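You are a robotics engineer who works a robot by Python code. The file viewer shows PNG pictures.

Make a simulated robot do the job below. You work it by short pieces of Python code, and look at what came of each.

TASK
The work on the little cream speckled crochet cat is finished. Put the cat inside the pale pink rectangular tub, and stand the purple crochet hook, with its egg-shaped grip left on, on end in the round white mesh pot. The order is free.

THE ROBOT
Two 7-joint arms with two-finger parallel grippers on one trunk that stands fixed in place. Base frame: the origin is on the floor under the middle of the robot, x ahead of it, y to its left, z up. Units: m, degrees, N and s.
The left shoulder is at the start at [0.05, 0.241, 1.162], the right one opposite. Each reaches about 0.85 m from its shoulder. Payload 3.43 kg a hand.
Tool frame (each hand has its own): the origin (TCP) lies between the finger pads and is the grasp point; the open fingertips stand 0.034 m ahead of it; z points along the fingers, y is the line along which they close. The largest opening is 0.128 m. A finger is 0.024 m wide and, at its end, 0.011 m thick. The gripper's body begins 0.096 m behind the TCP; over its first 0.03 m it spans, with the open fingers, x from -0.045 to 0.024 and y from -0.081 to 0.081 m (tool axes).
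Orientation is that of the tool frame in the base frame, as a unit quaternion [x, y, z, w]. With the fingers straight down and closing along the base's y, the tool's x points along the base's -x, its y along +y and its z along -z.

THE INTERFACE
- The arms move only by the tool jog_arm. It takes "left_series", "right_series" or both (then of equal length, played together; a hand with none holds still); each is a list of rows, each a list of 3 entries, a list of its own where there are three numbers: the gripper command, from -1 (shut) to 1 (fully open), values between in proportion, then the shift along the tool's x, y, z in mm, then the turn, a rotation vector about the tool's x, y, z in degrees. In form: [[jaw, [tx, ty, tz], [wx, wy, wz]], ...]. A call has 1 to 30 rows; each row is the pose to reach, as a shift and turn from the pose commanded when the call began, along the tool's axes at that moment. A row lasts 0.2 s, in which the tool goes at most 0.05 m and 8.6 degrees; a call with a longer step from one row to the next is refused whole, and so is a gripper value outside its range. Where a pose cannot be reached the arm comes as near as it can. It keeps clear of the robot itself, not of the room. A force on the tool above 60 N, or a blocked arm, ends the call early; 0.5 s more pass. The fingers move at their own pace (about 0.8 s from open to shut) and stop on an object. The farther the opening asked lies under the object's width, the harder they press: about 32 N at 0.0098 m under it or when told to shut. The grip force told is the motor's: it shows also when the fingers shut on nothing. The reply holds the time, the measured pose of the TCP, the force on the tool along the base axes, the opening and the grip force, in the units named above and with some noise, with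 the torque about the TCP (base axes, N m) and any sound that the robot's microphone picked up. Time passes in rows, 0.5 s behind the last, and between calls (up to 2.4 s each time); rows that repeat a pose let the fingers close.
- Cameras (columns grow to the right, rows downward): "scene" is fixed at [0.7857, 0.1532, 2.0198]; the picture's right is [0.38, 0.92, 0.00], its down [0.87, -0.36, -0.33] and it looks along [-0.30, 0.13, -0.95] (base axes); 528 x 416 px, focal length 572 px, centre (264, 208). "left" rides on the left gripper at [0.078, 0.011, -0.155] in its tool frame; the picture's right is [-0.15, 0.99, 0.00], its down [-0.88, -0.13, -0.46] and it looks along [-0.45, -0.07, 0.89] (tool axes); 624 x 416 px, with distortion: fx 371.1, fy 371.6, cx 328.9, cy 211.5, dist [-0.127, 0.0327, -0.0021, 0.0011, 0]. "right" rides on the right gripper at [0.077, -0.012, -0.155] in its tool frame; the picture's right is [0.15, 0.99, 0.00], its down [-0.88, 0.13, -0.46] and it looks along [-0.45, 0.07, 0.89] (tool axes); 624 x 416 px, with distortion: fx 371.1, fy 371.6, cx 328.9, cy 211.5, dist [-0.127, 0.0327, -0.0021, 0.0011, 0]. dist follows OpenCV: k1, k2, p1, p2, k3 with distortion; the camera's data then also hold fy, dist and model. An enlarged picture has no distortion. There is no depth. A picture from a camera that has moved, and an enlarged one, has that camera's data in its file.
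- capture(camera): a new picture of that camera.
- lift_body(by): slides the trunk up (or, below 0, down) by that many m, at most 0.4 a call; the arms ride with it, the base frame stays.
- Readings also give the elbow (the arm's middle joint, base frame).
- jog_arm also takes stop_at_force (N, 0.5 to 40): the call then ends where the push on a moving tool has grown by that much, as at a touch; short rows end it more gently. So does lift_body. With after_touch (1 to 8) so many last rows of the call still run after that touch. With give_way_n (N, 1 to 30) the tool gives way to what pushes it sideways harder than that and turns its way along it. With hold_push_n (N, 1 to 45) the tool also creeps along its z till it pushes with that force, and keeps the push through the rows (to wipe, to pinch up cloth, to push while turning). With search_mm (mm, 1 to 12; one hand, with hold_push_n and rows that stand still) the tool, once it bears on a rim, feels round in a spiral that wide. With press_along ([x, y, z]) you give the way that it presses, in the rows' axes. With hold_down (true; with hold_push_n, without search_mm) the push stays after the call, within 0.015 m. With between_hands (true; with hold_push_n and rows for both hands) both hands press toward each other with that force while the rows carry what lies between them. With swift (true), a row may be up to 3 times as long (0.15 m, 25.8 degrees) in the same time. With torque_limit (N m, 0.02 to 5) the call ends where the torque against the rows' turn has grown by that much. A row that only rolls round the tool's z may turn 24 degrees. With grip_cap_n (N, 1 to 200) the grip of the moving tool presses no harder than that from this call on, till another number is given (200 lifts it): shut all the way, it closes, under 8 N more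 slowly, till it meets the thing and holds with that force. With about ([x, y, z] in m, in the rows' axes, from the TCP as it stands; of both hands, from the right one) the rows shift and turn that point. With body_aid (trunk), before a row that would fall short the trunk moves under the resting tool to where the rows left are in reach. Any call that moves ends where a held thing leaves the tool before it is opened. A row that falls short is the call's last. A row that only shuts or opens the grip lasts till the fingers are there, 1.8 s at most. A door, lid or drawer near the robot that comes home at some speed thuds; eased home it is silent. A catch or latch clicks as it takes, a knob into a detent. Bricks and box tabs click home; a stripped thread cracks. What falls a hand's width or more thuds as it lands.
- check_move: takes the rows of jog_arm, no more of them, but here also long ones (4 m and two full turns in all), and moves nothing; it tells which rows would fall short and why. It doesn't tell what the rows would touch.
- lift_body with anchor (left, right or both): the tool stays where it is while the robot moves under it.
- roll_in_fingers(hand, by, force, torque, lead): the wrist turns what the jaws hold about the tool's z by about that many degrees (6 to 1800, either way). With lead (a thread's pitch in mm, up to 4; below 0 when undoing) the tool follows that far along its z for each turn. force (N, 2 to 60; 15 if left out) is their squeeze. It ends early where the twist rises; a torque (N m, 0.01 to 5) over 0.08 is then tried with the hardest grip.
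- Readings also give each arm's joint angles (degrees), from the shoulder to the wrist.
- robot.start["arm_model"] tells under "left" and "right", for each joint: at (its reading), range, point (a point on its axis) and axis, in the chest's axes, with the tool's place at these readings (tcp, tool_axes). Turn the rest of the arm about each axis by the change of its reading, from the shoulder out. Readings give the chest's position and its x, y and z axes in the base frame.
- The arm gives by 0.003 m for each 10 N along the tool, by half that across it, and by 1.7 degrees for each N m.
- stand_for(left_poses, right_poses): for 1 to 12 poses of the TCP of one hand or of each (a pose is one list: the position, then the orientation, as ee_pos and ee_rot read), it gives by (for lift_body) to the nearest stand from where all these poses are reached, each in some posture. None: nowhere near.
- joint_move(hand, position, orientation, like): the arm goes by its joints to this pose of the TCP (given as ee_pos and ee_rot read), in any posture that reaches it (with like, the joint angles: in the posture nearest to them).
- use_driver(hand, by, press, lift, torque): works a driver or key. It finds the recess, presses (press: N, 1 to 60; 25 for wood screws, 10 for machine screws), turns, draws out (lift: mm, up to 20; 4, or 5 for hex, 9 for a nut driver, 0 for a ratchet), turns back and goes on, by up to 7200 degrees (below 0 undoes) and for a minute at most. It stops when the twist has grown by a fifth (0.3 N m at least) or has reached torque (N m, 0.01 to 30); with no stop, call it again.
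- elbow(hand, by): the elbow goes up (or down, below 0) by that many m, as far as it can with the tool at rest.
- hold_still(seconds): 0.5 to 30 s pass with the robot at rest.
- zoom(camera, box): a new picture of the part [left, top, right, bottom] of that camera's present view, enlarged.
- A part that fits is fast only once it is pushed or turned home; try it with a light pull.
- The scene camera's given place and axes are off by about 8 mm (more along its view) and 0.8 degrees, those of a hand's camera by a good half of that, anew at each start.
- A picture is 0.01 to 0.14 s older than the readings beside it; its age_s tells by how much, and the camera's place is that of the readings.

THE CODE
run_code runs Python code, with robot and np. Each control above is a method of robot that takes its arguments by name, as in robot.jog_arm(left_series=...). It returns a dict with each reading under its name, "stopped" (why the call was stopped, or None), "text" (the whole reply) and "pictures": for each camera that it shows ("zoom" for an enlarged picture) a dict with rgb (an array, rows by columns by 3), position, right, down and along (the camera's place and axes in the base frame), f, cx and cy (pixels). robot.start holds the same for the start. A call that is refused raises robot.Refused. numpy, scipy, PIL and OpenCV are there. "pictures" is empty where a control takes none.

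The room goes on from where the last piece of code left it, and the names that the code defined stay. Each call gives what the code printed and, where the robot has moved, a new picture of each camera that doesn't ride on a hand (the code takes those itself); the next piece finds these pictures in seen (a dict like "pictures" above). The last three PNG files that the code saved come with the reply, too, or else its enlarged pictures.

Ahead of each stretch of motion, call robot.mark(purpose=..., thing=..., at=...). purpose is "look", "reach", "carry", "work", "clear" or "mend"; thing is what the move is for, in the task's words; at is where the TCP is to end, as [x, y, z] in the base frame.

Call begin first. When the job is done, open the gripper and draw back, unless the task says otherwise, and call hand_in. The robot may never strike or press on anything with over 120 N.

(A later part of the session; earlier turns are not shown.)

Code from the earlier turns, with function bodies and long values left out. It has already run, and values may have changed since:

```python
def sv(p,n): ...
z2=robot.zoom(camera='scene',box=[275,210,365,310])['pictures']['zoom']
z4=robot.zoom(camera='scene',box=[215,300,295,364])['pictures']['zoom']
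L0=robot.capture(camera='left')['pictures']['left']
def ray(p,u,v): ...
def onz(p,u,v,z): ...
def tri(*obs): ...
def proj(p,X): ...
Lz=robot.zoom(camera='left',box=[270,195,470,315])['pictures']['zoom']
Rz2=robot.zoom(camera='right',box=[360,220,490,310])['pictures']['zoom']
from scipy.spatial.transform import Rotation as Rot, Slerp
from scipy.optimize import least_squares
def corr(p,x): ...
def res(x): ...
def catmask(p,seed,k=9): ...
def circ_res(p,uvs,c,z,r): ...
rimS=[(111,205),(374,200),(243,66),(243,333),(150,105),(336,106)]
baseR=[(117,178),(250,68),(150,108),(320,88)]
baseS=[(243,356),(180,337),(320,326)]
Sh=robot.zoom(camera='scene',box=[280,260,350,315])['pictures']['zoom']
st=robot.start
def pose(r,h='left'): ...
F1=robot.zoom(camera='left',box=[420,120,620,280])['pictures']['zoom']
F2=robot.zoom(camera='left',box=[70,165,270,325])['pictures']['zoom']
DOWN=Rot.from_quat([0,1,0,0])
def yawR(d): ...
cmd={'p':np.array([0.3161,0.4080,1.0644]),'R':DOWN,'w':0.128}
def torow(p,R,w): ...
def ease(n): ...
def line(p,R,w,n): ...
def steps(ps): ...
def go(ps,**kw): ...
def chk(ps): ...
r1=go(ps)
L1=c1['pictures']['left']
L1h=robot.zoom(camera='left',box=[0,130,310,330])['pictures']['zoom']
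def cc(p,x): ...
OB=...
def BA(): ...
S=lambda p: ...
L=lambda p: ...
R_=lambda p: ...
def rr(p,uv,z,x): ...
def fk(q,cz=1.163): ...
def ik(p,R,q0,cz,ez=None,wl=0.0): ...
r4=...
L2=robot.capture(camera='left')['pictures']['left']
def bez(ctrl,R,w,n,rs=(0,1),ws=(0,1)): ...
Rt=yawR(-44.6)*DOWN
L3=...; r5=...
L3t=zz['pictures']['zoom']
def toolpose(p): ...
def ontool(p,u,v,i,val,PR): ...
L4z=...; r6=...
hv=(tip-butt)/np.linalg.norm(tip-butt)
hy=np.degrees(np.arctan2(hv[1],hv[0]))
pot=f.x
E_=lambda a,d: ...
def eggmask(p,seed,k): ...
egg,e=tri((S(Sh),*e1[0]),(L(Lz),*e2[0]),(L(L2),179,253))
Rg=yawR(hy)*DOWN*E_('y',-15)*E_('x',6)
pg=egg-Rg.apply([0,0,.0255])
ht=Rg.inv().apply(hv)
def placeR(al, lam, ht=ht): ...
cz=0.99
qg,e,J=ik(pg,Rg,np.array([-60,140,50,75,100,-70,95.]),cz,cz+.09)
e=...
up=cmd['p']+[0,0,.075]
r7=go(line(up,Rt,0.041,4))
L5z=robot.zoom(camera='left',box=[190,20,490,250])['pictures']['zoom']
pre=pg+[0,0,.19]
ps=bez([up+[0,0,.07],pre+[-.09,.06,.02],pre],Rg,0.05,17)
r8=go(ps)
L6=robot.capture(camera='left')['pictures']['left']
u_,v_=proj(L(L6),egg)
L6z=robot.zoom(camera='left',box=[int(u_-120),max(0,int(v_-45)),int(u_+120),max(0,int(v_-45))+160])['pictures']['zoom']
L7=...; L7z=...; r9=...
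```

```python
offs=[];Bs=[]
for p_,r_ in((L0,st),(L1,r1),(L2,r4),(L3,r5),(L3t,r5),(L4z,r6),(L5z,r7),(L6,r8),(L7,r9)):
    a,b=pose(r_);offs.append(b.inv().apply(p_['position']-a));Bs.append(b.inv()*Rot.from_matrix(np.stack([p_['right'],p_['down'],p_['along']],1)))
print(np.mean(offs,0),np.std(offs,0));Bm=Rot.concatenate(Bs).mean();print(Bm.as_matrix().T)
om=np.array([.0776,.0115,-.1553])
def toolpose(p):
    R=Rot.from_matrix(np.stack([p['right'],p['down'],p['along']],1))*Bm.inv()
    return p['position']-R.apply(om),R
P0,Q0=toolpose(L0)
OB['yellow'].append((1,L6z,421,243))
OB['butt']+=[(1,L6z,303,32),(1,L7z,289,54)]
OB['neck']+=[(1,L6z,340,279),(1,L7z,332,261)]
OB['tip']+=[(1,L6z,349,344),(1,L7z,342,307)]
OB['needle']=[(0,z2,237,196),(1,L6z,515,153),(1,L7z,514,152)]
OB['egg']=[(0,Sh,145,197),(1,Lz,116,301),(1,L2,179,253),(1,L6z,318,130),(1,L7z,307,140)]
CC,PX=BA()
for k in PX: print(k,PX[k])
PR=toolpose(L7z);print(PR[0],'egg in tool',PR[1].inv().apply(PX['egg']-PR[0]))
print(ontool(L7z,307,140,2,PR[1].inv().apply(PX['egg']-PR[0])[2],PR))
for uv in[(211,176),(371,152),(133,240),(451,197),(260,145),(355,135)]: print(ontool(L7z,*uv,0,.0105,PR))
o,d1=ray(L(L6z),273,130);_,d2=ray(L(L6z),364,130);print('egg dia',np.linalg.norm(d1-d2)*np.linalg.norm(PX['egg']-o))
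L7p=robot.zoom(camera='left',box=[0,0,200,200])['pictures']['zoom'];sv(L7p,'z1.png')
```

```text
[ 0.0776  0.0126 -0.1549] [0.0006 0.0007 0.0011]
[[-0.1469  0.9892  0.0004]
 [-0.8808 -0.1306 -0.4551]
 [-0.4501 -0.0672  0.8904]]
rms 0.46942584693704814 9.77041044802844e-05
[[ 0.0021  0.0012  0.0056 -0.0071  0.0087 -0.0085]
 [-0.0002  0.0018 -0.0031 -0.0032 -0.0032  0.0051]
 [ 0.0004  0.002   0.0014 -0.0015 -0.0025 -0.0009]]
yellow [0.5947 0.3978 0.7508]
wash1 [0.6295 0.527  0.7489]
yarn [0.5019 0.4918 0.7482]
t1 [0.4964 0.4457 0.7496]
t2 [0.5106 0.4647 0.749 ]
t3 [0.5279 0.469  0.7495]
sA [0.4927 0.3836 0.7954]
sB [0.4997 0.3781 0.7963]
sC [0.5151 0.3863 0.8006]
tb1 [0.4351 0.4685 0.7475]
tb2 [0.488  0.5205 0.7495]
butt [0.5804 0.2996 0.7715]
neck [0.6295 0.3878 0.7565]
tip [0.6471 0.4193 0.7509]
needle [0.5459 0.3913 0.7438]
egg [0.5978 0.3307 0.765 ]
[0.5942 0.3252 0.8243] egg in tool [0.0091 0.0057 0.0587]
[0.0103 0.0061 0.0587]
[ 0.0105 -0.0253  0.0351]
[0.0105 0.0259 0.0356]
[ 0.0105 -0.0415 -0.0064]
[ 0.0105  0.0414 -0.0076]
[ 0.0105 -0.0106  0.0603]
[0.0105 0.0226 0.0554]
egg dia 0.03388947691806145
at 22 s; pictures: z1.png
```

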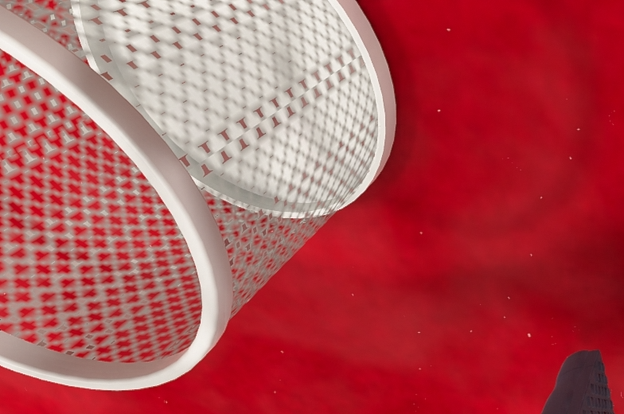

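```python
T=0.748
cmd['p']=(pose(r9)[0]+PR[0])/2;cmd['R']=Rg
pg=cmd['p']+Rg.apply([0.010+0.0025,0.0057,0.0587-0.0257])
print(pg,'lowest',(pg+Rg.apply([.012,.035,.034]))[2])
ps=line(pg,Rg,0.047,4)+[(pg,Rg,0.0)]
r=chk(ps)
if 'every row is in reach' in r['text']:
    robot.mark(purpose='reach',thing='purple crochet hook',at=list(map(float,pg)))
    r10=go(ps,grip_cap_n=22)
    L8z=robot.zoom(camera='left',box=[190,90,490,320])['pictures']['zoom'];sv(L8z,'z2.png')
```

```text
[0.5908 0.3231 0.7893] lowest 0.7499763875177484
(np.float64(0.01117046538309848), np.float64(0.0))
every row is in reach
time_s: 24.0
left_ee_pos: [0.5906, 0.3228, 0.7889]
left_ee_rot: [-0.499, 0.855, 0.021, 0.137]
left_wrist_force: [0.4, 0.1, -0.1]
left_torque: [0.02, 0.01, 0.04]
left_width: 0.0329
left_grasp_force: 19.5
left_joint angles: [-59.3, 145.8, 42.3, 80.1, 105.2, -63.5, 96.2]
left_elbow: [0.2843, 0.4044, 1.1172]
right_ee_pos: [0.4383, 0.0395, 0.8842]
right_ee_rot: [0.0, 1.0, 0.0, 0.0]
right_wrist_force: [0.1, 0.1, 0.0]
right_torque: [0.0, -0.01, 0.04]
right_width: 0.128
right_grasp_force: 0.1
right_joint angles: [101.3, 3.5, -81.0, 78.7, -80.6, 101.5, -102.9]
right_elbow: [0.3527, -0.2388, 1.0587]
left joints allow a turn about the tool's z of: [270.0, -70.0]
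trunk travel left (down, up): [-0.164, 0.237]
chest position: [-0.0013, 0.0006, 0.9938]
chest axes: [[1.0, 0.0, 0.0], [0.0, 1.0, 0.0], [0.0, 0.0, 1.0]]
at 24 s; pictures: scene, z2.png
```

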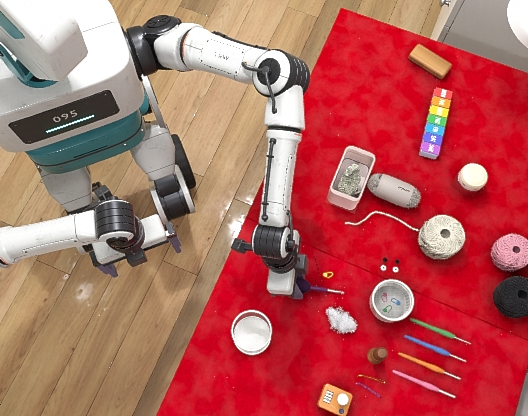

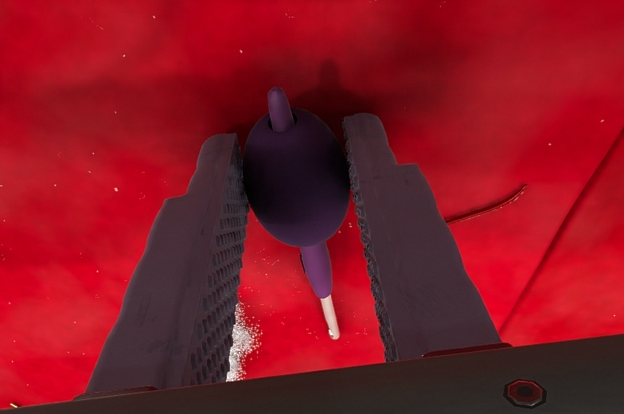

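```python
def inhand(p,ub,ue,un,ut,x0):
    PRh=toolpose(p)
    def r(x):
        e=x[:3];d=x[3:]/np.linalg.norm(x[3:]);o=[]
        for s,uv in((-.0362,ub),(0,ue),(.0658,un),(.1024,ut)):
            o+=list((proj(L(p),PRh[0]+PRh[1].apply(e+s*d))-uv)/p['f']*.2/.0007)
        return np.r_[o,(np.linalg.norm(x[3:])-1)*100,(e-x0[:3])/.002]
    f=least_squares(r,x0);print('fit',np.round(f.fun,1));return f.x[:3],f.x[3:]/np.linalg.norm(f.x[3:])
eh,hh=inhand(L8z,(276,89),(297,177),(326,295),(335,339),np.r_[-.0025,0,.0257,ht]);print(eh,hh)
hv=(PX['tip']-PX['butt']);hv/=np.linalg.norm(hv);print(Rg.inv().apply(hv),np.linalg.norm(PX['tip']-PX['egg']))
# inner top edge of the rim
def r(x):
    return np.r_[circ_res(S(z4),rimS,x[:2],x[2],x[3]),circ_res(R_(Rz2),[(447,350),(166,330),(310,241)],x[:2],x[2],x[3]),circ_res(R_(Rz2),baseR,x[:2],T+.001,x[4]),circ_res(S(z4),baseS,x[:2],T+.001,x[4]),
    circ_res(L(L1h),[(58,297),(22,222),(30,352)],x[:2],x[2],x[3]),circ_res(L(L1h),[(220,170),(95,63),(180,97)],x[:2],T+.001,x[4]),
    circ_res(L(L7p),[(110,390),(40,380),(185,372),(218,300),(170,188),(80,96)],x[:2],x[2],x[3]),circ_res(L(L7p),[(396,110),(378,175),(375,30)],x[:2],T+.001,x[4]),
    circ_res(L(L7p),[(201,295),(160,200),(70,108)],x[:2],x[2],x[5])]
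f=least_squares(r,[.65,.19,.84,.04,.04,.037]);pot=f.x;print(pot,np.round(f.fun*1000,1))
```

```text
fit [-0.1 -0.5  0.2  0.8 -0.5 -0.7  0.3  0.2  0.  -0.3  0.2 -0. ]
[-0.0032  0.0004  0.0256] [-0.9229  0.0273  0.3841]
[-0.9168  0.0386  0.3975] 0.10239868957341378
[0.6571 0.1957 0.8446 0.0408 0.0397 0.0371] [ 0.3 -0.4  0.1 -0.2  0.4 -0.3  0.9 -0.5  0.7  0.1 -0.4 -0.9  0.5  0.6
  0.8 -0.4 -1.1  1.5  0.6 -0.6 -0.2 -1.5 -0.5  0.2 -0.6 -0.1 -0.1 -0.9
  0.5  0.5  1.1  0.4  0.2 -0.7]
at 24 s; pictures: none, as the robot has not moved
```

```python
def fingerpts(w):
    P=[]
    for z in np.arange(-.09,.0341,.002):
        t=.011 if z>-.008 else .0165
        for x in np.linspace(-.012,.012,7):
            for s in(-1,1):
                for y in(w/2,w/2+t/2,w/2+t): P.append([x,s*y,z])
    return np.array(P)
def potclear(X):
    dr=np.maximum(np.abs(np.linalg.norm(X[:,:2]-pot[:2],axis=1)-.039)-.002,0);dz=np.maximum(X[:,2]-.846,0);return np.hypot(dr,dz).min()
FP=fingerpts(.039);al=-52;fd=yawR(al).apply([1,0,0])
def relpose(ft,lam,ztip,eh=None,hh_=None):
    Rp=placeR(al,lam,hh_);tipw=np.r_[pot[:2],ztip]+fd*ft
    return tipw-Rp.apply(eh+hh_*.1024),Rp
for ft in(-.012,-.018,-.024):
  for fe in(0,.003,.006,.009,.012):
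    lam=np.degrees(np.arcsin((fe-ft)/.1024));o=[]
    for zt in(.749,.751,.754,.757):
        p_,Rp=relpose(ft,lam,zt,eh,hh);o.append(round(potclear(p_+Rp.apply(FP))*1000,1))
    print(ft,fe,round(lam,1),o)
```

```text
-0.012 0 6.7 [np.float64(4.1), np.float64(5.3), np.float64(5.6), np.float64(5.9)]
-0.012 0.003 8.4 [np.float64(4.4), np.float64(4.9), np.float64(5.1), np.float64(5.4)]
-0.012 0.006 10.1 [np.float64(3.4), np.float64(3.7), np.float64(4.2), np.float64(4.6)]
-0.012 0.009 11.8 [np.float64(2.2), np.float64(2.2), np.float64(3.1), np.float64(3.8)]
-0.012 0.012 13.6 [np.float64(0.8), np.float64(0.8), np.float64(1.8), np.float64(2.8)]
-0.018 0 10.1 [np.float64(4.1), np.float64(5.0), np.float64(5.6), np.float64(5.7)]
-0.018 0.003 11.8 [np.float64(4.3), np.float64(4.5), np.float64(5.0), np.float64(5.3)]
-0.018 0.006 13.6 [np.float64(2.8), np.float64(3.5), np.float64(4.2), np.float64(4.8)]
-0.018 0.009 15.3 [np.float64(1.2), np.float64(2.2), np.float64(2.9), np.float64(3.6)]
-0.018 0.012 17.0 [np.float64(0.0), np.float64(0.7), np.float64(1.1), np.float64(2.1)]
-0.024 0 13.6 [np.float64(3.9), np.float64(4.7), np.float64(5.6), np.float64(5.7)]
-0.024 0.003 15.3 [np.float64(3.9), np.float64(4.3), np.float64(4.9), np.float64(5.3)]
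-0.024 0.006 17.0 [np.float64(2.4), np.float64(2.8), np.float64(3.7), np.float64(4.4)]
-0.024 0.009 18.8 [np.float64(0.5), np.float64(1.3), np.float64(2.4), np.float64(3.4)]
-0.024 0.012 20.6 [np.float64(0.0), np.float64(0.0), np.float64(1.0), np.float64(1.6)]
at 24 s; pictures: none, as the robot has not moved
```

```python
ph,Rp=relpose(-.022,15.9,.858,eh,hh);print(ph)
ps=bez([cmd['p']+[0,0,.15],ph+[-.02,.04,.045],ph],Rp,0.0,17,rs=(.08,.97))
low=[];cl=[]
for p_,R1,_ in ps:
    hk=p_+R1.apply(eh+np.linspace(-.036,.1024,30)[:,None]*hh);low.append(hk[-1]);cl.append(min(potclear(hk),potclear(p_+R1.apply(FP))))
print(np.c_[low,cl])
pf,_=relpose(-.022,15.9,.749,eh,hh)
print(steps(ps));r=robot.check_move(left_series=[torow(*x) for x in ps]+[torow(ph+(pf-ph)*s,Rp,0) for s in(.25,.5,.75,1)]);print(r['text'])
if 'every row is in reach' in r['text'] and min(cl)>.012 and steps(ps)[1]<8.6:
    robot.mark(purpose='carry',thing='purple crochet hook',at=list(map(float,pf)))
    r11=go(ps)
    L9=robot.capture(camera='left')['pictures']['left'];sv(L9,'l.png')
    L9z=robot.zoom(camera='left',box=[190,90,490,320])['pictures']['zoom'];sv(L9z,'z1.png')
    S9=robot.zoom(camera='scene',box=[205,285,305,365])['pictures']['zoom'];sv(S9,'z2.png')
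```

```text
[0.65   0.2054 0.9749]
[[0.6477 0.4187 0.7562 0.0629]
 [0.6478 0.4185 0.7653 0.0631]
 [0.6461 0.418  0.7765 0.064 ]
 [0.6398 0.4159 0.7861 0.0652]
 [0.6337 0.4112 0.7965 0.0649]
 [0.6283 0.4038 0.8069 0.0599]
 [0.6239 0.3936 0.8173 0.059 ]
 [0.6206 0.3808 0.8278 0.0649]
 [0.6186 0.3651 0.8383 0.0743]
 [0.6181 0.3467 0.8485 0.0835]
 [0.6193 0.3253 0.8582 0.0832]
 [0.6224 0.3009 0.8666 0.0705]
 [0.6275 0.2735 0.8719 0.0495]
 [0.6339 0.2461 0.8714 0.0293]
 [0.6389 0.2259 0.8663 0.0204]
 [0.6421 0.2159 0.861  0.0191]
 [0.6435 0.213  0.858  0.0192]]
(np.float64(0.020138153540961993), np.float64(7.367073493769278))
every row is in reach
time_s: 26.4
left_ee_pos: [0.599, 0.3077, 0.8952]
left_ee_rot: [-0.653, 0.744, -0.14, 0.026]
left_wrist_force: [-0.2, -0.4, 0.7]
left_torque: [-0.03, 0.04, -0.02]
left_width: 0.0025
left_grasp_force: 0.0
left_joint angles: [-54.4, 139.5, 51.0, 69.5, 125.1, -71.9, 100.7]
left_elbow: [0.2569, 0.4334, 1.1261]
right_ee_pos: [0.4383, 0.0395, 0.8842]
right_ee_rot: [0.0, 1.0, 0.0, 0.0]
right_wrist_force: [0.3, 0.2, -0.9]
right_torque: [0.01, -0.01, 0.02]
right_width: 0.128
right_grasp_force: 0.1
right_joint angles: [101.3, 3.5, -81.0, 78.7, -80.6, 101.5, -102.9]
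right_elbow: [0.3527, -0.2388, 1.0587]
left joints allow a turn about the tool's z of: [270.0, -80.0]
trunk travel left (down, up): [-0.165, 0.236]
chest position: [-0.0013, 0.0007, 0.9938]
chest axes: [[1.0, 0.0, 0.0], [0.0, 1.0, -0.0001], [0.0, 0.0001, 1.0]]
stopped in row 8 (left hand): the held thing left the tool; the commanded pose is now the measured one
at 26 s; pictures: scene, l.png, z1.png, z2.png
```

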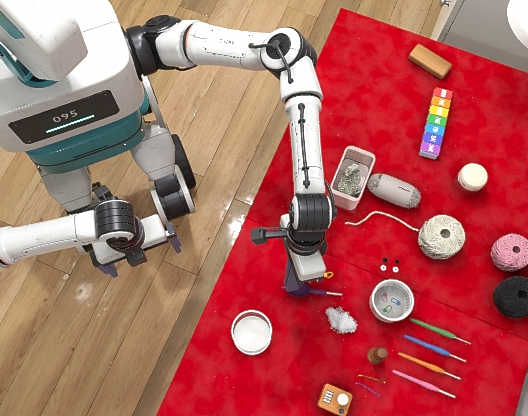

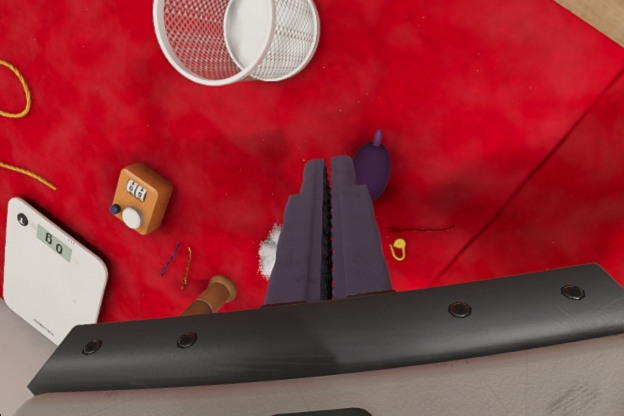

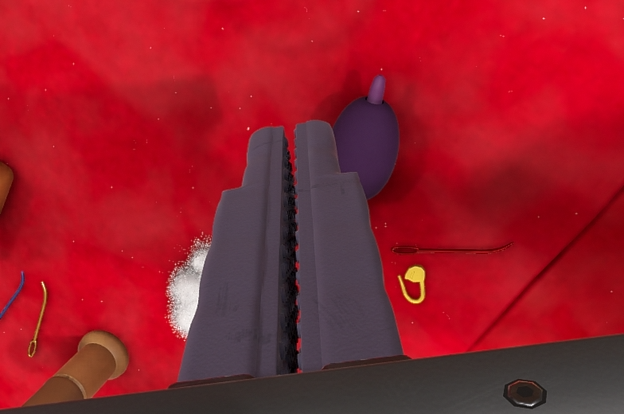

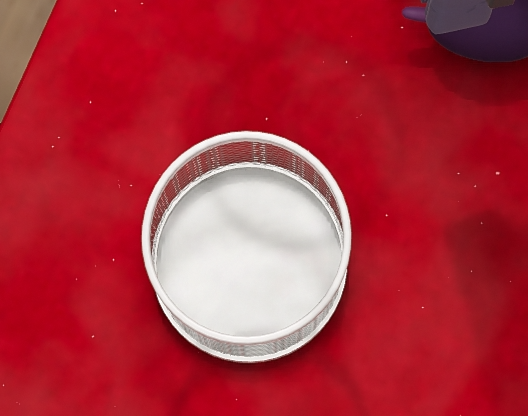

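```python
Sh2=robot.zoom(camera='scene',box=[280,260,350,315])['pictures']['zoom']; sv(Sh2,'z1.png')
Lf=robot.zoom(camera='left',box=[280,120,400,215])['pictures']['zoom']; sv(Lf,'z2.png')
R1_=robot.capture(camera='right')['pictures']['right'];sv(R1_,'r.png')
print(L8z['f'],Lf['f'])
print(onz(L(L9z),380,77,.771),onz(L(L9z),366,149,.765),onz(S(S9),403,13,.771))
for phi,psi in((0,0),(0,3),(0,5),(6,0),(6,3),(6,5),(10,0),(10,3),(10,5)):
    Rg_=yawR(hy)*DOWN*E_('y',-phi)*E_('x',psi);pg_=np.array([.602,.33,.764])-Rg_.apply([0,0,.021]);o=[]
    for cz in(.994,.96,.93,.90):
        q2,e2,J2=ik(pg_,Rg_,np.array([-55,140,40,70,110,-70,90.]),cz,cz+.09)
        o.append(f'{cz}:{np.round(q2[:2])} {e2:.0f}')
    print(phi,psi,*o,np.round(q2))
```

```text
645.6 1603.0
[0.5869 0.2916 0.771 ] [0.6014 0.3231 0.765 ] [0.5875 0.2936 0.771 ]
0 0 0.994:[-66. 147.] 10 0.96:[-66. 147.] 6 0.93:[-66. 147.] 5 0.9:[-66. 147.] 5 [-66. 147.  63.  53. 113. -91.  77.]
0 3 0.994:[-66. 147.] 2 0.96:[-66. 146.] 0 0.93:[-66. 146.] 0 0.9:[-66. 146.] 0 [-66. 146.  64.  54. 113. -89.  77.]
0 5 0.994:[-66. 146.] 0 0.96:[-66. 144.] 0 0.93:[-66. 143.] 0 0.9:[-66. 143.] 0 [-66. 143.  66.  57. 112. -88.  78.]
6 0 0.994:[-66. 147.] 6 0.96:[-66. 147.] 3 0.93:[-66. 147.] 1 0.9:[-66. 147.] 1 [-66. 147.  65.  57. 107. -91.  81.]
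6 3 0.994:[-66. 146.] 0 0.96:[-66. 145.] 0 0.93:[-66. 144.] 0 0.9:[-66. 144.] 0 [-66. 144.  67.  61. 105. -89.  83.]
6 5 0.994:[-66. 144.] 0 0.96:[-66. 142.] 0 0.93:[-66. 142.] 0 0.9:[-66. 142.] 0 [-66. 142.  69.  64. 104. -87.  84.]
10 0 0.994:[-66. 147.] 5 0.96:[-66. 147.] 1 0.93:[-66. 147.] 0 0.9:[-66. 147.] 0 [-66. 147.  67.  61. 102. -91.  85.]
10 3 0.994:[-66. 146.] 0 0.96:[-66. 144.] 0 0.93:[-66. 143.] 0 0.9:[-66. 143.] 0 [-66. 143.  69.  66. 100. -88.  86.]
10 5 0.994:[-66. 143.] 0 0.96:[-66. 142.] 0 0.93:[-66. 141.] 0 0.9:[-66. 141.] 0 [-66. 141.  70.  68.  99. -87.  87.]
at 26 s; pictures: z1.png, z2.png, r.png
```

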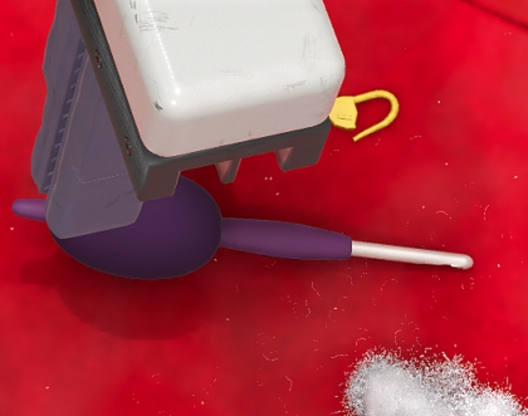

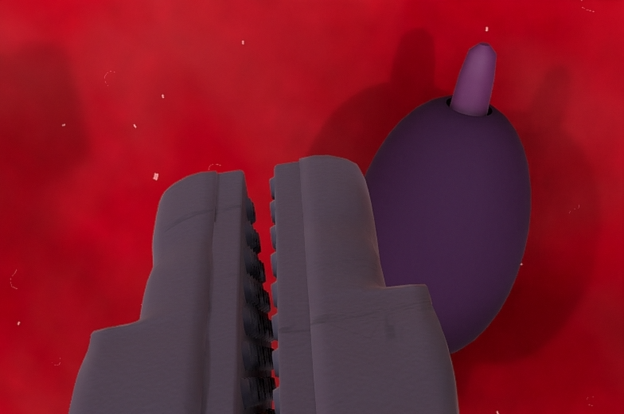

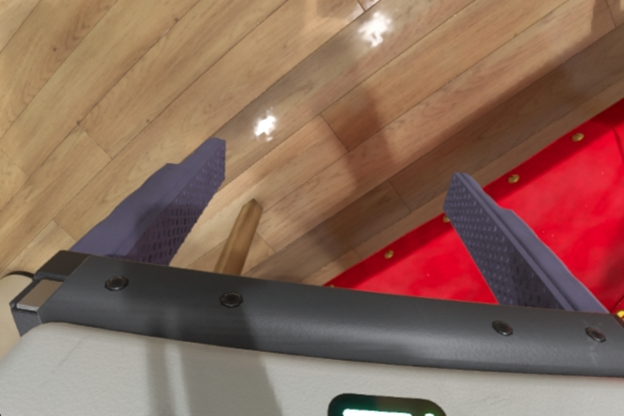

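```python
egg2=PX['egg']+onz(S(Sh2),135,224,.764)-onz(S(Sh),145,197,.764);egg2[2]=.763
tip2=PX['tip']+onz(S(Sh2),473,263,.75)-onz(S(Sh),481,246,.75)
hy2=np.degrees(np.arctan2(*(tip2-egg2)[1::-1]));print(egg2,hy2)
Rg2=yawR(hy2)*DOWN*E_('y',-8)*E_('x',5);pg2=egg2-Rg2.apply([0,0,.021])
ps=line(pg2+[0,0,.036],Rg2,0.047,7)
r=chk(ps+[(pg2-[0,0,.004],Rg2,.047)])
if 'every row is in reach' in r['text']:
    robot.mark(purpose='mend',thing='purple crochet hook',at=list(map(float,pg2)))
    r12=go(ps)
    L10z=robot.zoom(camera='left',box=[190,70,490,300])['pictures']['zoom'];sv(L10z,'z2.png')
    L10e=robot.zoom(camera='left',box=[250,90,420,205])['pictures']['zoom'];sv(L10e,'z1.png')
```

```text
[0.604  0.3248 0.763 ] 62.580662216465825
(np.float64(0.040000000000000036), np.float64(4.669650056358865))
every row is in reach
time_s: 28.2
left_ee_pos: [0.6001, 0.3237, 0.8188]
left_ee_rot: [-0.517, 0.852, -0.002, 0.081]
left_wrist_force: [0.4, -0.1, -0.2]
left_torque: [-0.03, -0.03, 0.0]
left_width: 0.0468
left_grasp_force: 0.0
left_joint angles: [-60.5, 146.4, 46.1, 69.5, 115.1, -70.8, 86.8]
left_elbow: [0.2872, 0.4009, 1.1126]
right_ee_pos: [0.4383, 0.0396, 0.8841]
right_ee_rot: [0.0, 1.0, 0.0, 0.0]
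right_wrist_force: [0.5, 0.3, -0.4]
right_torque: [-0.01, 0.0, 0.01]
right_width: 0.128
right_grasp_force: 0.0
right_joint angles: [101.3, 3.5, -81.0, 78.7, -80.6, 101.5, -102.9]
right_elbow: [0.3527, -0.2388, 1.0587]
left joints allow a turn about the tool's z of: [260.0, -80.0]
trunk travel left (down, up): [-0.165, 0.236]
chest position: [-0.0012, 0.0006, 0.9938]
chest axes: [[1.0, 0.0, -0.0001], [0.0, 1.0, 0.0], [0.0001, 0.0, 1.0]]
at 28 s; pictures: scene, z2.png, z1.png
```

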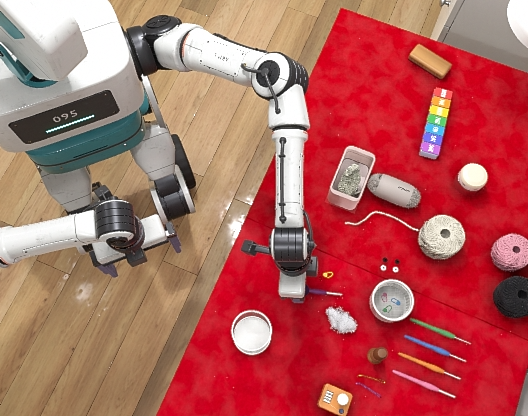

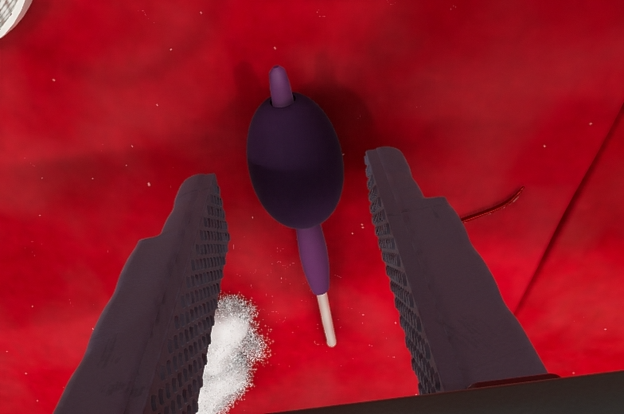

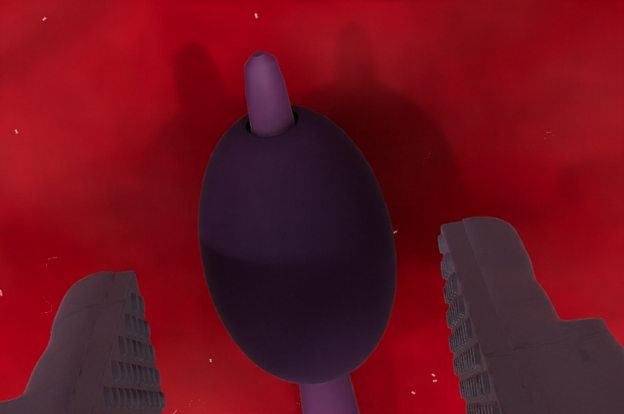

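```python
for z in(.761,.765): print(onz(L(L10e),297,244,z))
print(tri((L(L10e),297,244),(S(Sh2),135,224)))
o,d1=ray(L(L10e),198,235);_,d2=ray(L(L10e),396,255);dist=.0339/np.linalg.norm(d1-d2);print(o+ray(L(L10e),297,244)[1]*dist)
e3=onz(L(L10e),297,244,.763);pg2=cmd['p']+(e3-Rg2.apply([0,0,.0215])-toolpose(L10e)[0])*[1,1,0];pg2[2]=.763+.0212;print(pg2,cmd['p'])
a=cmd['p'];ps=[]
for i,z in enumerate([.81,.80,.792,.788,.786,.784,.782,.780,.779]):
    ps.append((np.r_[a[:2]+(pg2-a)[:2]*min(1,(i+1)/2),z],Rg2,.044))
r=chk(ps)
if 'every row is in reach' in r['text']:
    robot.mark(purpose='mend',thing='purple crochet hook',at=list(map(float,pg2)))
    r13=go(ps,stop_at_force=3)
    L11z=robot.zoom(camera='left',box=[190,90,490,320])['pictures']['zoom'];sv(L11z,'z2.png')
```

```text
[0.6058 0.3273 0.761 ]
[0.6044 0.3258 0.765 ]
(array([0.6043, 0.3255, 0.7653]), [0.0002, 0.0002])
[0.6046 0.326  0.7645]
[0.6032 0.3226 0.7842] [0.6011 0.323  0.8197]
(np.float64(0.010060111978083985), np.float64(1.298049074977294e-14))
every row is in reach
time_s: 30.5
left_ee_pos: [0.6023, 0.3229, 0.7879]
left_ee_rot: [-0.517, 0.852, -0.001, 0.08]
left_wrist_force: [0.7, 0.1, 1.8]
left_torque: [0.01, 0.03, 0.0]
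left_width: 0.044
left_grasp_force: 0.2
left_joint angles: [-63.7, 146.9, 45.4, 69.4, 114.2, -67.3, 87.7]
left_elbow: [0.2976, 0.3999, 1.0982]
right_ee_pos: [0.4383, 0.0395, 0.8841]
right_ee_rot: [0.0, 1.0, 0.0, 0.0]
right_wrist_force: [0.8, -0.3, -0.2]
right_torque: [-0.04, 0.01, 0.0]
right_width: 0.128
right_grasp_force: 0.0
right_joint angles: [101.3, 3.5, -81.0, 78.7, -80.6, 101.5, -102.9]
right_elbow: [0.3527, -0.2388, 1.0587]
left joints allow a turn about the tool's z of: [260.0, -80.0]
trunk travel left (down, up): [-0.165, 0.236]
chest position: [-0.0013, 0.0006, 0.9938]
chest axes: [[1.0, 0.0, 0.0], [0.0, 1.0, 0.0], [0.0, 0.0, 1.0]]
stopped in row 6 (left hand): the force on the tool changed by as much as was asked; the commanded pose now lies on the row's line, as far along as the tool got
at 30 s; pictures: scene, z2.png
```

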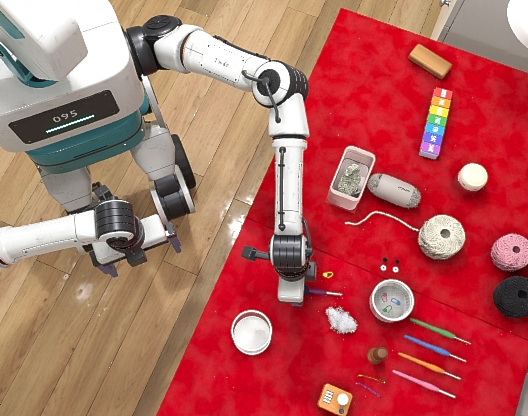

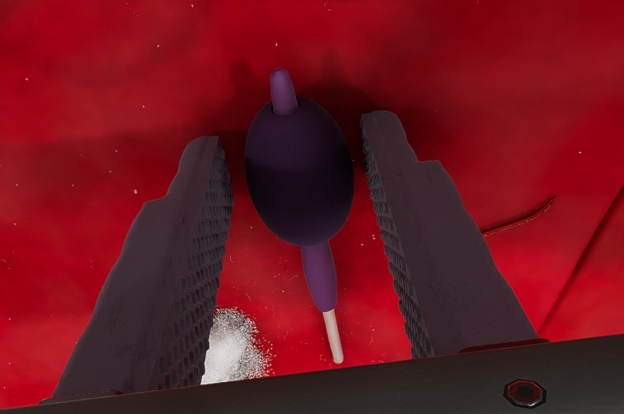

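```python
T=0.750
cmd['p']=np.r_[pg2[:2],0.7877];cmd['R']=Rg2
p1=cmd['p']+[0,0,.0007]
r14=go([(p1,Rg2,.044),(p1,Rg2,0.0)],grip_cap_n=10)
Ea=robot.zoom(camera='left',box=[250,115,420,300])['pictures']['zoom'];sv(Ea,'z1.png')
robot.mark(purpose='carry',thing='purple crochet hook',at=list(map(float,pf)))
r15=go(line(p1+[0,0,.022],Rg2,0.0,3))
Eb=robot.zoom(camera='left',box=[250,115,420,300])['pictures']['zoom'];sv(Eb,'z2.png')
```

```text
time_s: 31.8
left_ee_pos: [0.6033, 0.3214, 0.7894]
left_ee_rot: [-0.517, 0.852, -0.001, 0.08]
left_wrist_force: [-1.1, -0.6, -0.4]
left_torque: [0.01, 0.0, 0.03]
left_width: 0.0334
left_grasp_force: 9.2
left_joint angles: [-63.6, 146.9, 45.4, 69.3, 114.3, -67.5, 87.5]
left_elbow: [0.2938, 0.3994, 1.1003]
right_ee_pos: [0.4383, 0.0395, 0.8841]
right_ee_rot: [0.0, 1.0, 0.0, 0.0]
right_wrist_force: [0.8, -0.2, -0.2]
right_torque: [0.0, 0.04, -0.02]
right_width: 0.128
right_grasp_force: 0.0
right_joint angles: [101.3, 3.5, -81.0, 78.7, -80.6, 101.5, -102.9]
right_elbow: [0.3527, -0.2388, 1.0587]
left joints allow a turn about the tool's z of: [260.0, -80.0]
trunk travel left (down, up): [-0.165, 0.236]
chest position: [-0.0013, 0.0006, 0.9938]
chest axes: [[1.0, 0.0, 0.0], [0.0, 1.0, 0.0], [0.0, 0.0, 1.0]]
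time_s: 32.8
left_ee_pos: [0.602, 0.3216, 0.8106]
left_ee_rot: [-0.517, 0.852, -0.001, 0.08]
left_wrist_force: [0.3, 0.4, -1.0]
left_torque: [0.02, -0.03, 0.0]
left_width: 0.0334
left_grasp_force: 8.3
left_joint angles: [-61.6, 146.9, 45.9, 68.9, 115.1, -69.8, 86.9]
left_elbow: [0.2924, 0.3965, 1.1083]
right_ee_pos: [0.4383, 0.0395, 0.8841]
right_ee_rot: [0.0, 1.0, 0.0, 0.0]
right_wrist_force: [-0.5, -0.2, -0.4]
right_torque: [-0.01, 0.0, -0.01]
right_width: 0.128
right_grasp_force: 0.1
right_joint angles: [101.3, 3.5, -81.0, 78.7, -80.6, 101.5, -102.9]
right_elbow: [0.3527, -0.2388, 1.0587]
left joints allow a turn about the tool's z of: [260.0, -80.0]
trunk travel left (down, up): [-0.165, 0.236]
chest position: [-0.0013, 0.0006, 0.9938]
chest axes: [[1.0, 0.0, 0.0], [0.0, 1.0, 0.0], [0.0, 0.0, 1.0]]
at 33 s; pictures: scene, z1.png, z2.png
```

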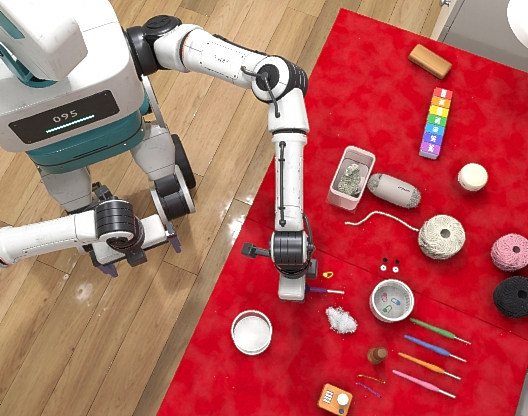

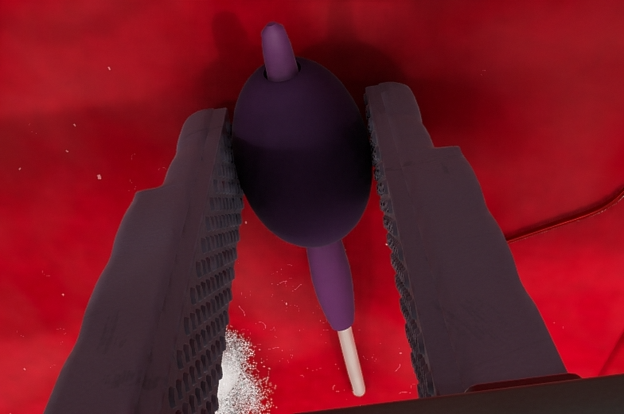

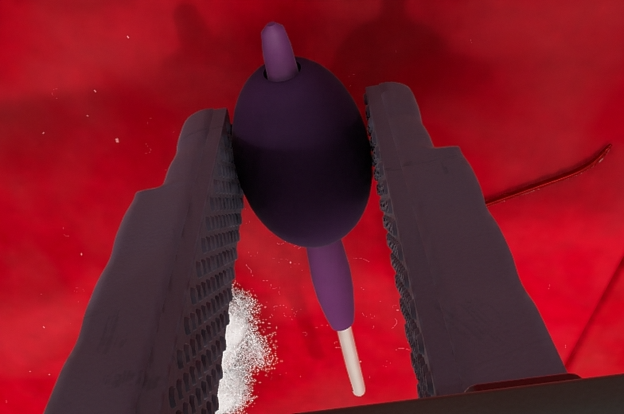

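```python
ZP={'needle':.751,'tb1':.7502,'tb2':.7502,'egg':.767,'yarn':.7515,'yellow':.752,'wash1':.7515}
def BA():
    ks=list(OB);X0=np.array([tri(*[o[1:] for o in OB[k]])[0] for k in ks])
    def r(x):
        C=x[:18].reshape(3,6);X=x[19:].reshape(-1,3);e=[]
        for k,Xi in zip(ks,X):
            for c,p,u_,v_ in OB[k]:
                e+=list((proj(cc(p,C[c]),Xi)-[u_,v_])/p['f']*np.linalg.norm(Xi-p['position'])/0.001)
            if k in ZP:e.append((Xi[2]-ZP[k])/.0008)
        for F,uv,s in((F1,(107,112),1),(F2,(457,75),-1)):
            e+=list((proj(cc(F,C[1]),P0+Q0.apply([0,s*(.064+x[18]),.034]))-uv)/F['f']*.21/0.0006)
        sg=np.array([[.006,.006,.012,.01,.01,.01],[.003,.003,.005,.006,.006,.006],[.003,.003,.005,.006,.006,.006]])
        return np.r_[e,(C/sg).ravel(),x[18]/.001]
    f=least_squares(r,np.r_[np.zeros(19),X0.ravel()])
    print('rms',np.sqrt(np.mean(f.fun**2)),f.x[18]);print(f.x[:18].reshape(3,6))
    return f.x[:18].reshape(3,6),dict(zip(ks,f.x[19:].reshape(-1,3)))
OB['yellow'].append((1,L9z,415,274))
CC,PX=BA()
def r(x):
    return np.r_[circ_res(S(z4),rimS,x[:2],x[2],x[3]),circ_res(R_(Rz2),[(447,350),(166,330),(310,241)],x[:2],x[2],x[3]),circ_res(R_(Rz2),baseR,x[:2],T+.001,x[4]),circ_res(S(z4),baseS,x[:2],T+.001,x[4]),
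    circ_res(L(L1h),[(58,297),(22,222),(30,352)],x[:2],x[2],x[3]),circ_res(L(L1h),[(220,170),(95,63),(180,97)],x[:2],T+.001,x[4]),
    circ_res(L(L7p),[(110,390),(40,380),(185,372),(218,300),(170,188),(80,96)],x[:2],x[2],x[3]),circ_res(L(L7p),[(396,110),(378,175),(375,30)],x[:2],T+.001,x[4]),
    circ_res(L(L7p),[(201,295),(160,200),(70,108)],x[:2],x[2],x[5])]
f=least_squares(r,[.65,.19,.84,.04,.04,.037]);pot=f.x;print(pot,np.abs(f.fun).max())
eh,hh=inhand(Eb,(274,24),(302,152),(343,327),(360,396),np.r_[0,0,.0225,-.96,.02,.28]);print(eh,hh)
def potclear(X):
    dr=np.maximum(np.abs(np.linalg.norm(X[:,:2]-pot[:2],axis=1)-.039)-.002,0);dz=np.maximum(X[:,2]-(pot[2]+.0015),0);return np.hypot(dr,dz).min()
for ft in(-.018,-.024):
  for fe in(0,.003,.006,.009):
    lam=np.degrees(np.arcsin((fe-ft)/.1024));o=[]
    for zt in(.751,.753,.756,.759):
        p_,Rp=relpose(ft,lam,zt,eh,hh);o.append(float(round(potclear(p_+Rp.apply(FP))*1000,1)))
    print(ft,fe,round(lam,1),o)
```

```text
rms 0.46534527065585163 0.0006138934641592642
[[ 0.0023  0.0012  0.0022 -0.006   0.0079 -0.0056]
 [-0.0003  0.0022 -0.0051 -0.0038 -0.0044  0.0073]
 [-0.0005  0.0017 -0.0006 -0.0008 -0.002   0.0023]]
[0.6562 0.1946 0.8464 0.0408 0.0398 0.0371] 0.0015533554712025416
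fit [-0.3 -0.3  0.5  0.7  0.  -0.5 -0.2  0.2  0.   0.4  0.1  0.3]
[0.0007 0.0002 0.023 ] [-0.9649  0.0334  0.2605]
-0.018 0 10.1 [0.0, 0.8, 3.0, 5.2]
-0.018 0.003 11.8 [0.5, 1.9, 4.0, 4.6]
-0.018 0.006 13.6 [1.7, 2.5, 3.2, 3.8]
-0.018 0.009 15.3 [0.1, 0.9, 1.9, 2.3]
-0.024 0 13.6 [0.0, 0.7, 2.8, 4.8]
-0.024 0.003 15.3 [0.6, 1.8, 3.7, 4.5]
-0.024 0.006 17.0 [1.3, 1.9, 2.6, 3.4]
-0.024 0.009 18.8 [0.0, 0.2, 1.2, 2.2]
at 33 s; pictures: none, as the robot has not moved
```

```python
for al in(-50,-45,-40):
    fd=yawR(al).apply([1,0,0])
    ph,Rp=relpose(-.020,14.2,.860,eh,hh);pf,_=relpose(-.020,14.2,.752,eh,hh)
    ps=bez([cmd['p']+[-.005,0,.12],ph+[-.02,.04,.04],ph],Rp,0.0,18,rs=(.03,.97))
    low=[];cl=[]
    for p_,R1,_ in ps:
        hk=p_+R1.apply(eh+np.linspace(-.036,.1024,30)[:,None]*hh);low.append(hk[-1]);cl.append(min(potclear(hk),potclear(p_+R1.apply(FP))))
    print(al,np.array(low)[:,2],min(cl),steps(ps))
    r=robot.check_move(left_series=[torow(*x) for x in ps]+[torow(ph+(pf-ph)*s,Rp,0) for s in(.25,.5,.75,1)]);print(r['text'])
    if 'every row is in reach' in r['text'] and min(cl)>.012 and steps(ps)[1]<8.6:
        robot.mark(purpose='carry',thing='purple crochet hook',at=list(map(float,pf)))
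        r16=go(ps)
        L12=robot.capture(camera='left')['pictures']['left'];sv(L12,'l.png')
        Ec=robot.zoom(camera='left',box=[250,115,420,300])['pictures']['zoom'];sv(Ec,'z1.png')
        S12=robot.zoom(camera='scene',box=[205,285,305,365])['pictures']['zoom'];sv(S12,'z2.png')
        break
```

```text
-50 [0.7783 0.7838 0.7894 0.7968 0.8053 0.8139 0.8224 0.831  0.8395 0.8479
 0.8559 0.8632 0.869  0.8719 0.8704 0.8663 0.8623 0.86  ] 0.019453078697781727 (np.float64(0.016835517606533706), np.float64(6.68623670865155))
every row is in reach
time_s: 36.9
left_ee_pos: [0.6466, 0.2063, 0.9703]
left_ee_rot: [0.776, -0.376, 0.463, 0.206]
left_wrist_force: [-0.3, -0.3, 0.1]
left_torque: [0.01, 0.02, -0.01]
left_width: 0.0334
left_grasp_force: 9.0
left_joint angles: [-59.7, 128.3, 60.4, 81.7, 147.8, -36.1, 132.1]
left_elbow: [0.2304, 0.4729, 1.0867]
right_ee_pos: [0.4383, 0.0395, 0.8841]
right_ee_rot: [0.0, 1.0, 0.0, 0.0]
right_wrist_force: [1.1, -0.2, 0.3]
right_torque: [-0.03, -0.02, 0.04]
right_width: 0.128
right_grasp_force: 0.0
right_joint angles: [101.2, 3.5, -81.0, 78.7, -80.7, 101.5, -102.9]
right_elbow: [0.3527, -0.2388, 1.0587]
left joints allow a turn about the tool's z of: [310.0, -50.0]
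trunk travel left (down, up): [-0.165, 0.236]
chest position: [-0.0013, 0.0006, 0.9942]
chest axes: [[1.0, 0.0, 0.0], [0.0, 1.0, 0.0], [0.0, 0.0, 1.0]]
at 37 s; pictures: scene, l.png, z1.png, z2.png
```

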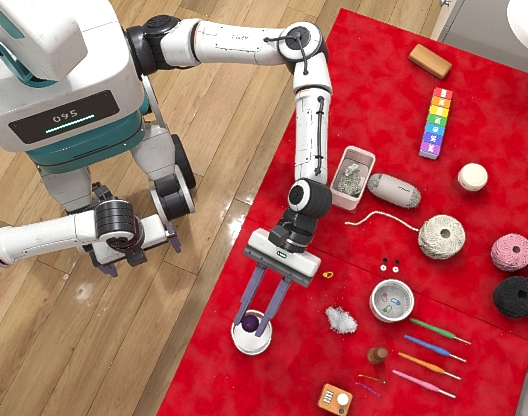

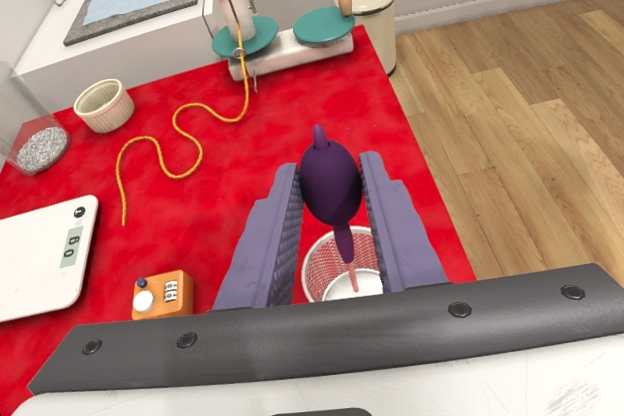

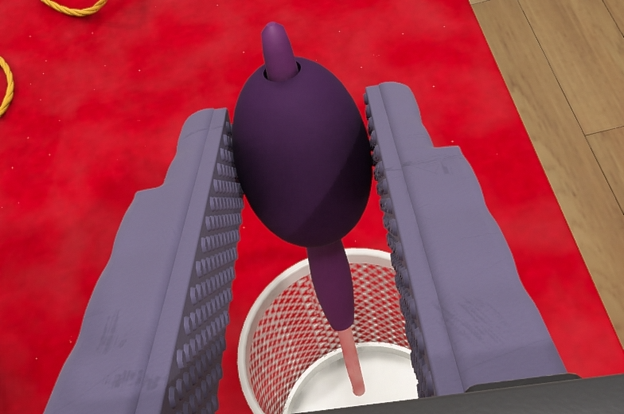

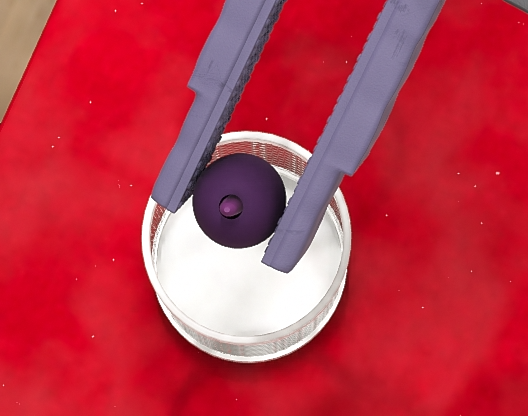

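```python
ew=cmd['p']+Rp.apply(eh);print('egg cmd',ew,'meas',pose(r16)[0]+pose(r16)[1].apply(eh),toolpose(Ec)[0]+toolpose(Ec)[1].apply(eh),'scene',onz(S(S12),240,200,ew[2]))
print('pot by scene',onz(S(S12),246.5,237,pot[2]-.001),pot)
rimE=[(238,360),(252,305),(300,260),(362,248),(388,253),(248,405)]
f=least_squares(lambda x:circ_res(L(Ec),rimE,x,pot[2]-.001,.0408),pot[:2]);print('pot by hand',f.x,f.fun)
lat=np.array([-fd[1],fd[0]])
for n,e_,c_ in(('scene',onz(S(S12),240,200,ew[2])[:2],onz(S(S12),246.5,237,pot[2]-.001)[:2]),('hand',(toolpose(Ec)[0]+toolpose(Ec)[1].apply(eh))[:2],f.x)): print(n,(e_-c_)@fd[:2],(e_-c_)@lat)
```

```text
egg cmd [0.6595 0.1907 0.9593] meas [0.6596 0.1905 0.9598] [0.6576 0.1909 0.9593] scene [0.656  0.193  0.9593]
pot by scene [0.656  0.1941 0.8454] [0.6562 0.1946 0.8464 0.0408 0.0398 0.0371]
pot by hand [0.6589 0.1921] [-0.0004 -0.0001  0.0003  0.     -0.0002  0.0003]
scene 0.0008202471149459457 -0.0007113765543799819
hand 4.012961889242304e-05 -0.0018046273268274844
at 37 s; pictures: none, as the robot has not moved
```

```python
p2=cmd['p']+fd*.003+np.r_[lat,0]*.001+[0,0,-.086]
r17=go(line(p2,Rp,0.0,7))
Ed=robot.zoom(camera='left',box=[220,110,450,300])['pictures']['zoom'];sv(Ed,'z1.png')
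S13=robot.zoom(camera='scene',box=[215,297,295,361])['pictures']['zoom'];sv(S13,'z2.png')
```

```text
time_s: 38.7
left_ee_pos: [0.6485, 0.2059, 0.883]
left_ee_rot: [0.776, -0.377, 0.462, 0.207]
left_wrist_force: [-0.1, 0.1, 0.6]
left_torque: [0.06, 0.02, 0.01]
left_width: 0.0334
left_grasp_force: 8.5
left_joint angles: [-67.7, 128.2, 56.9, 83.8, 156.1, -27.2, 118.9]
left_elbow: [0.2438, 0.4736, 1.0629]
right_ee_pos: [0.4383, 0.0395, 0.8841]
right_ee_rot: [0.0, 1.0, 0.0, 0.0]
right_wrist_force: [-0.2, 1.1, 0.1]
right_torque: [0.03, 0.01, 0.0]
right_width: 0.128
right_grasp_force: 0.1
right_joint angles: [101.3, 3.5, -81.0, 78.7, -80.7, 101.5, -102.9]
right_elbow: [0.3527, -0.2388, 1.0587]
left joints allow a turn about the tool's z of: [290.0, -50.0]
trunk travel left (down, up): [-0.165, 0.236]
chest position: [-0.0013, 0.0006, 0.9942]
chest axes: [[1.0, 0.0, 0.0], [0.0, 1.0, 0.0], [0.0, 0.0, 1.0]]
at 39 s; pictures: scene, z1.png, z2.png
```

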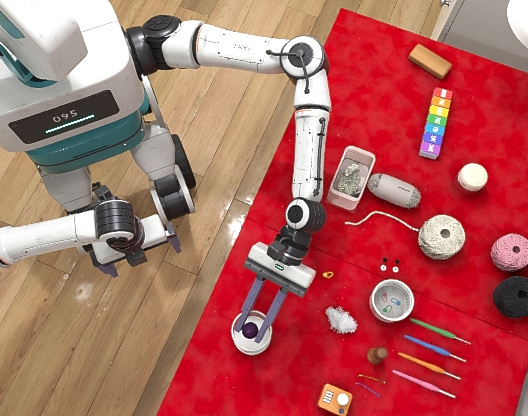

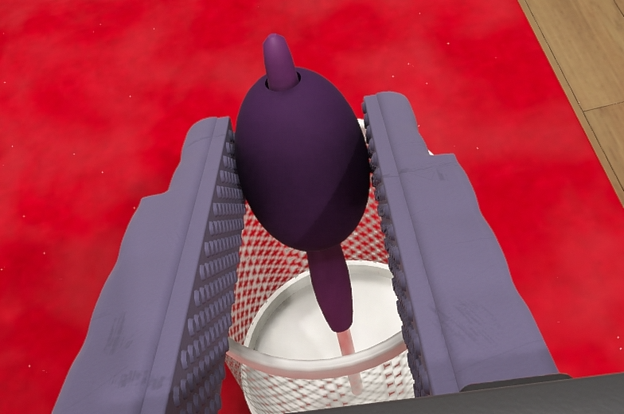

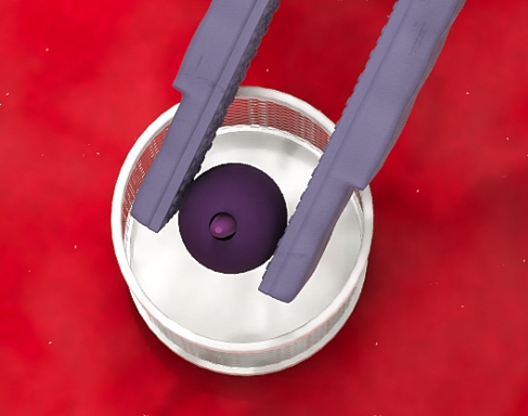

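```python
ew=cmd['p']+Rp.apply(eh)
es=onz(S(S13),233,217,ew[2]);cs=onz(S(S13),242,217.5,pot[2]-.001);print(ew,es,cs,(es-cs)[:2]@fd[:2],(es-cs)[:2]@lat)
# rim height from the hand camera: near rim now, far rim before
def r(x): return np.r_[circ_res(L(Ec),rimE,x[:2],x[2]-.001,.0408),circ_res(L(Ed),[(310,362),(250,349),(380,343)],x[:2],x[2],.0378),circ_res(L(Ed),[(362,119),(431,151)],x[:2],x[2]-.001,.0408)]
f=least_squares(r,pot[:3]);print(f.x,f.fun);et=toolpose(Ed)[0]+toolpose(Ed)[1].apply(eh);print(et,(et-f.x)[:2]@fd[:2],(et-f.x)[:2]@lat)
print('tip z',(cmd['p']+Rp.apply(eh+hh*.1024))[2])
r=chk([(cmd['p']+[0,0,-d],Rp,0) for d in(.005,.01,.015,.02,.023)])
```

```text
[0.6622 0.189  0.8733] [0.6577 0.1908 0.8733] [0.6558 0.1942 0.8454] 0.003847747429999555 -0.0006929903115733708
[0.6578 0.1936 0.8478] [-0.0008  0.0002  0.0012  0.0011  0.0008 -0.0006  0.0013  0.001   0.0004
 -0.0004 -0.0006]
[0.6606 0.19   0.8723] 0.0044890956578934925 -0.00021427444710260166
tip z 0.774
(np.float64(0.0050000000000000044), np.float64(6.556881449863405e-15))
left hand would fall short: row 5 (row 5: joint 1, 5 at its end (1 is at the shoulder); short by 0.005 m and 0.0 degrees; another posture of the arm reaches the last pose; with body_aid the robot looks for a place from which the rows are in reach)
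at 39 s; pictures: scene
```

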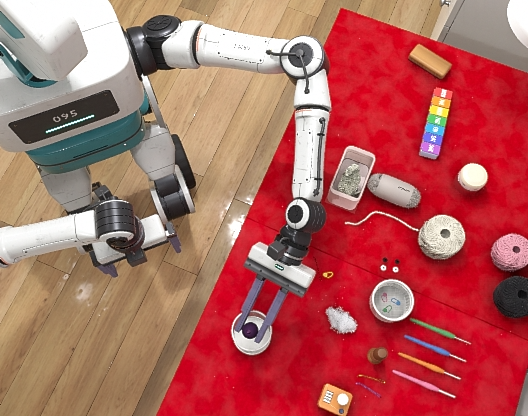

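```python
robot.mark(purpose='carry',thing='purple crochet hook',at=list(map(float,cmd['p']+[0,0,-.018])))
r18=robot.lift_body(by=-0.018,stop_at_force=2);print(r18['text'])
Ee=robot.zoom(camera='left',box=[220,90,450,280])['pictures']['zoom'];sv(Ee,'z1.png')
S14=robot.zoom(camera='scene',box=[215,297,295,361])['pictures']['zoom'];sv(S14,'z2.png')
```

```text
time_s: 40.4
left_ee_pos: [0.6477, 0.2053, 0.8657]
left_ee_rot: [0.776, -0.377, 0.462, 0.207]
left_wrist_force: [1.0, 0.5, -0.4]
left_torque: [0.02, 0.01, 0.01]
left_width: 0.0334
left_grasp_force: 9.0
left_joint angles: [-66.4, 128.6, 55.0, 83.6, 158.5, -27.1, 117.2]
left_elbow: [0.2442, 0.476, 1.0449]
right_ee_pos: [0.4389, 0.0413, 0.8666]
right_ee_rot: [0.0, 1.0, 0.0, 0.0]
right_wrist_force: [-1.0, -0.4, -0.1]
right_torque: [0.0, -0.01, -0.02]
right_width: 0.128
right_grasp_force: 0.1
right_joint angles: [101.3, 3.4, -80.9, 78.6, -80.6, 101.7, -102.9]
right_elbow: [0.356, -0.2421, 1.0425]
trunk travel left (down, up): [-0.147, 0.254]
chest position: [-0.0, -0.0008, 0.9751]
chest axes: [[1.0, 0.0, -0.0001], [0.0, 1.0, -0.0001], [0.0001, 0.0001, 1.0]]
at 40 s; pictures: scene, z1.png, z2.png
```

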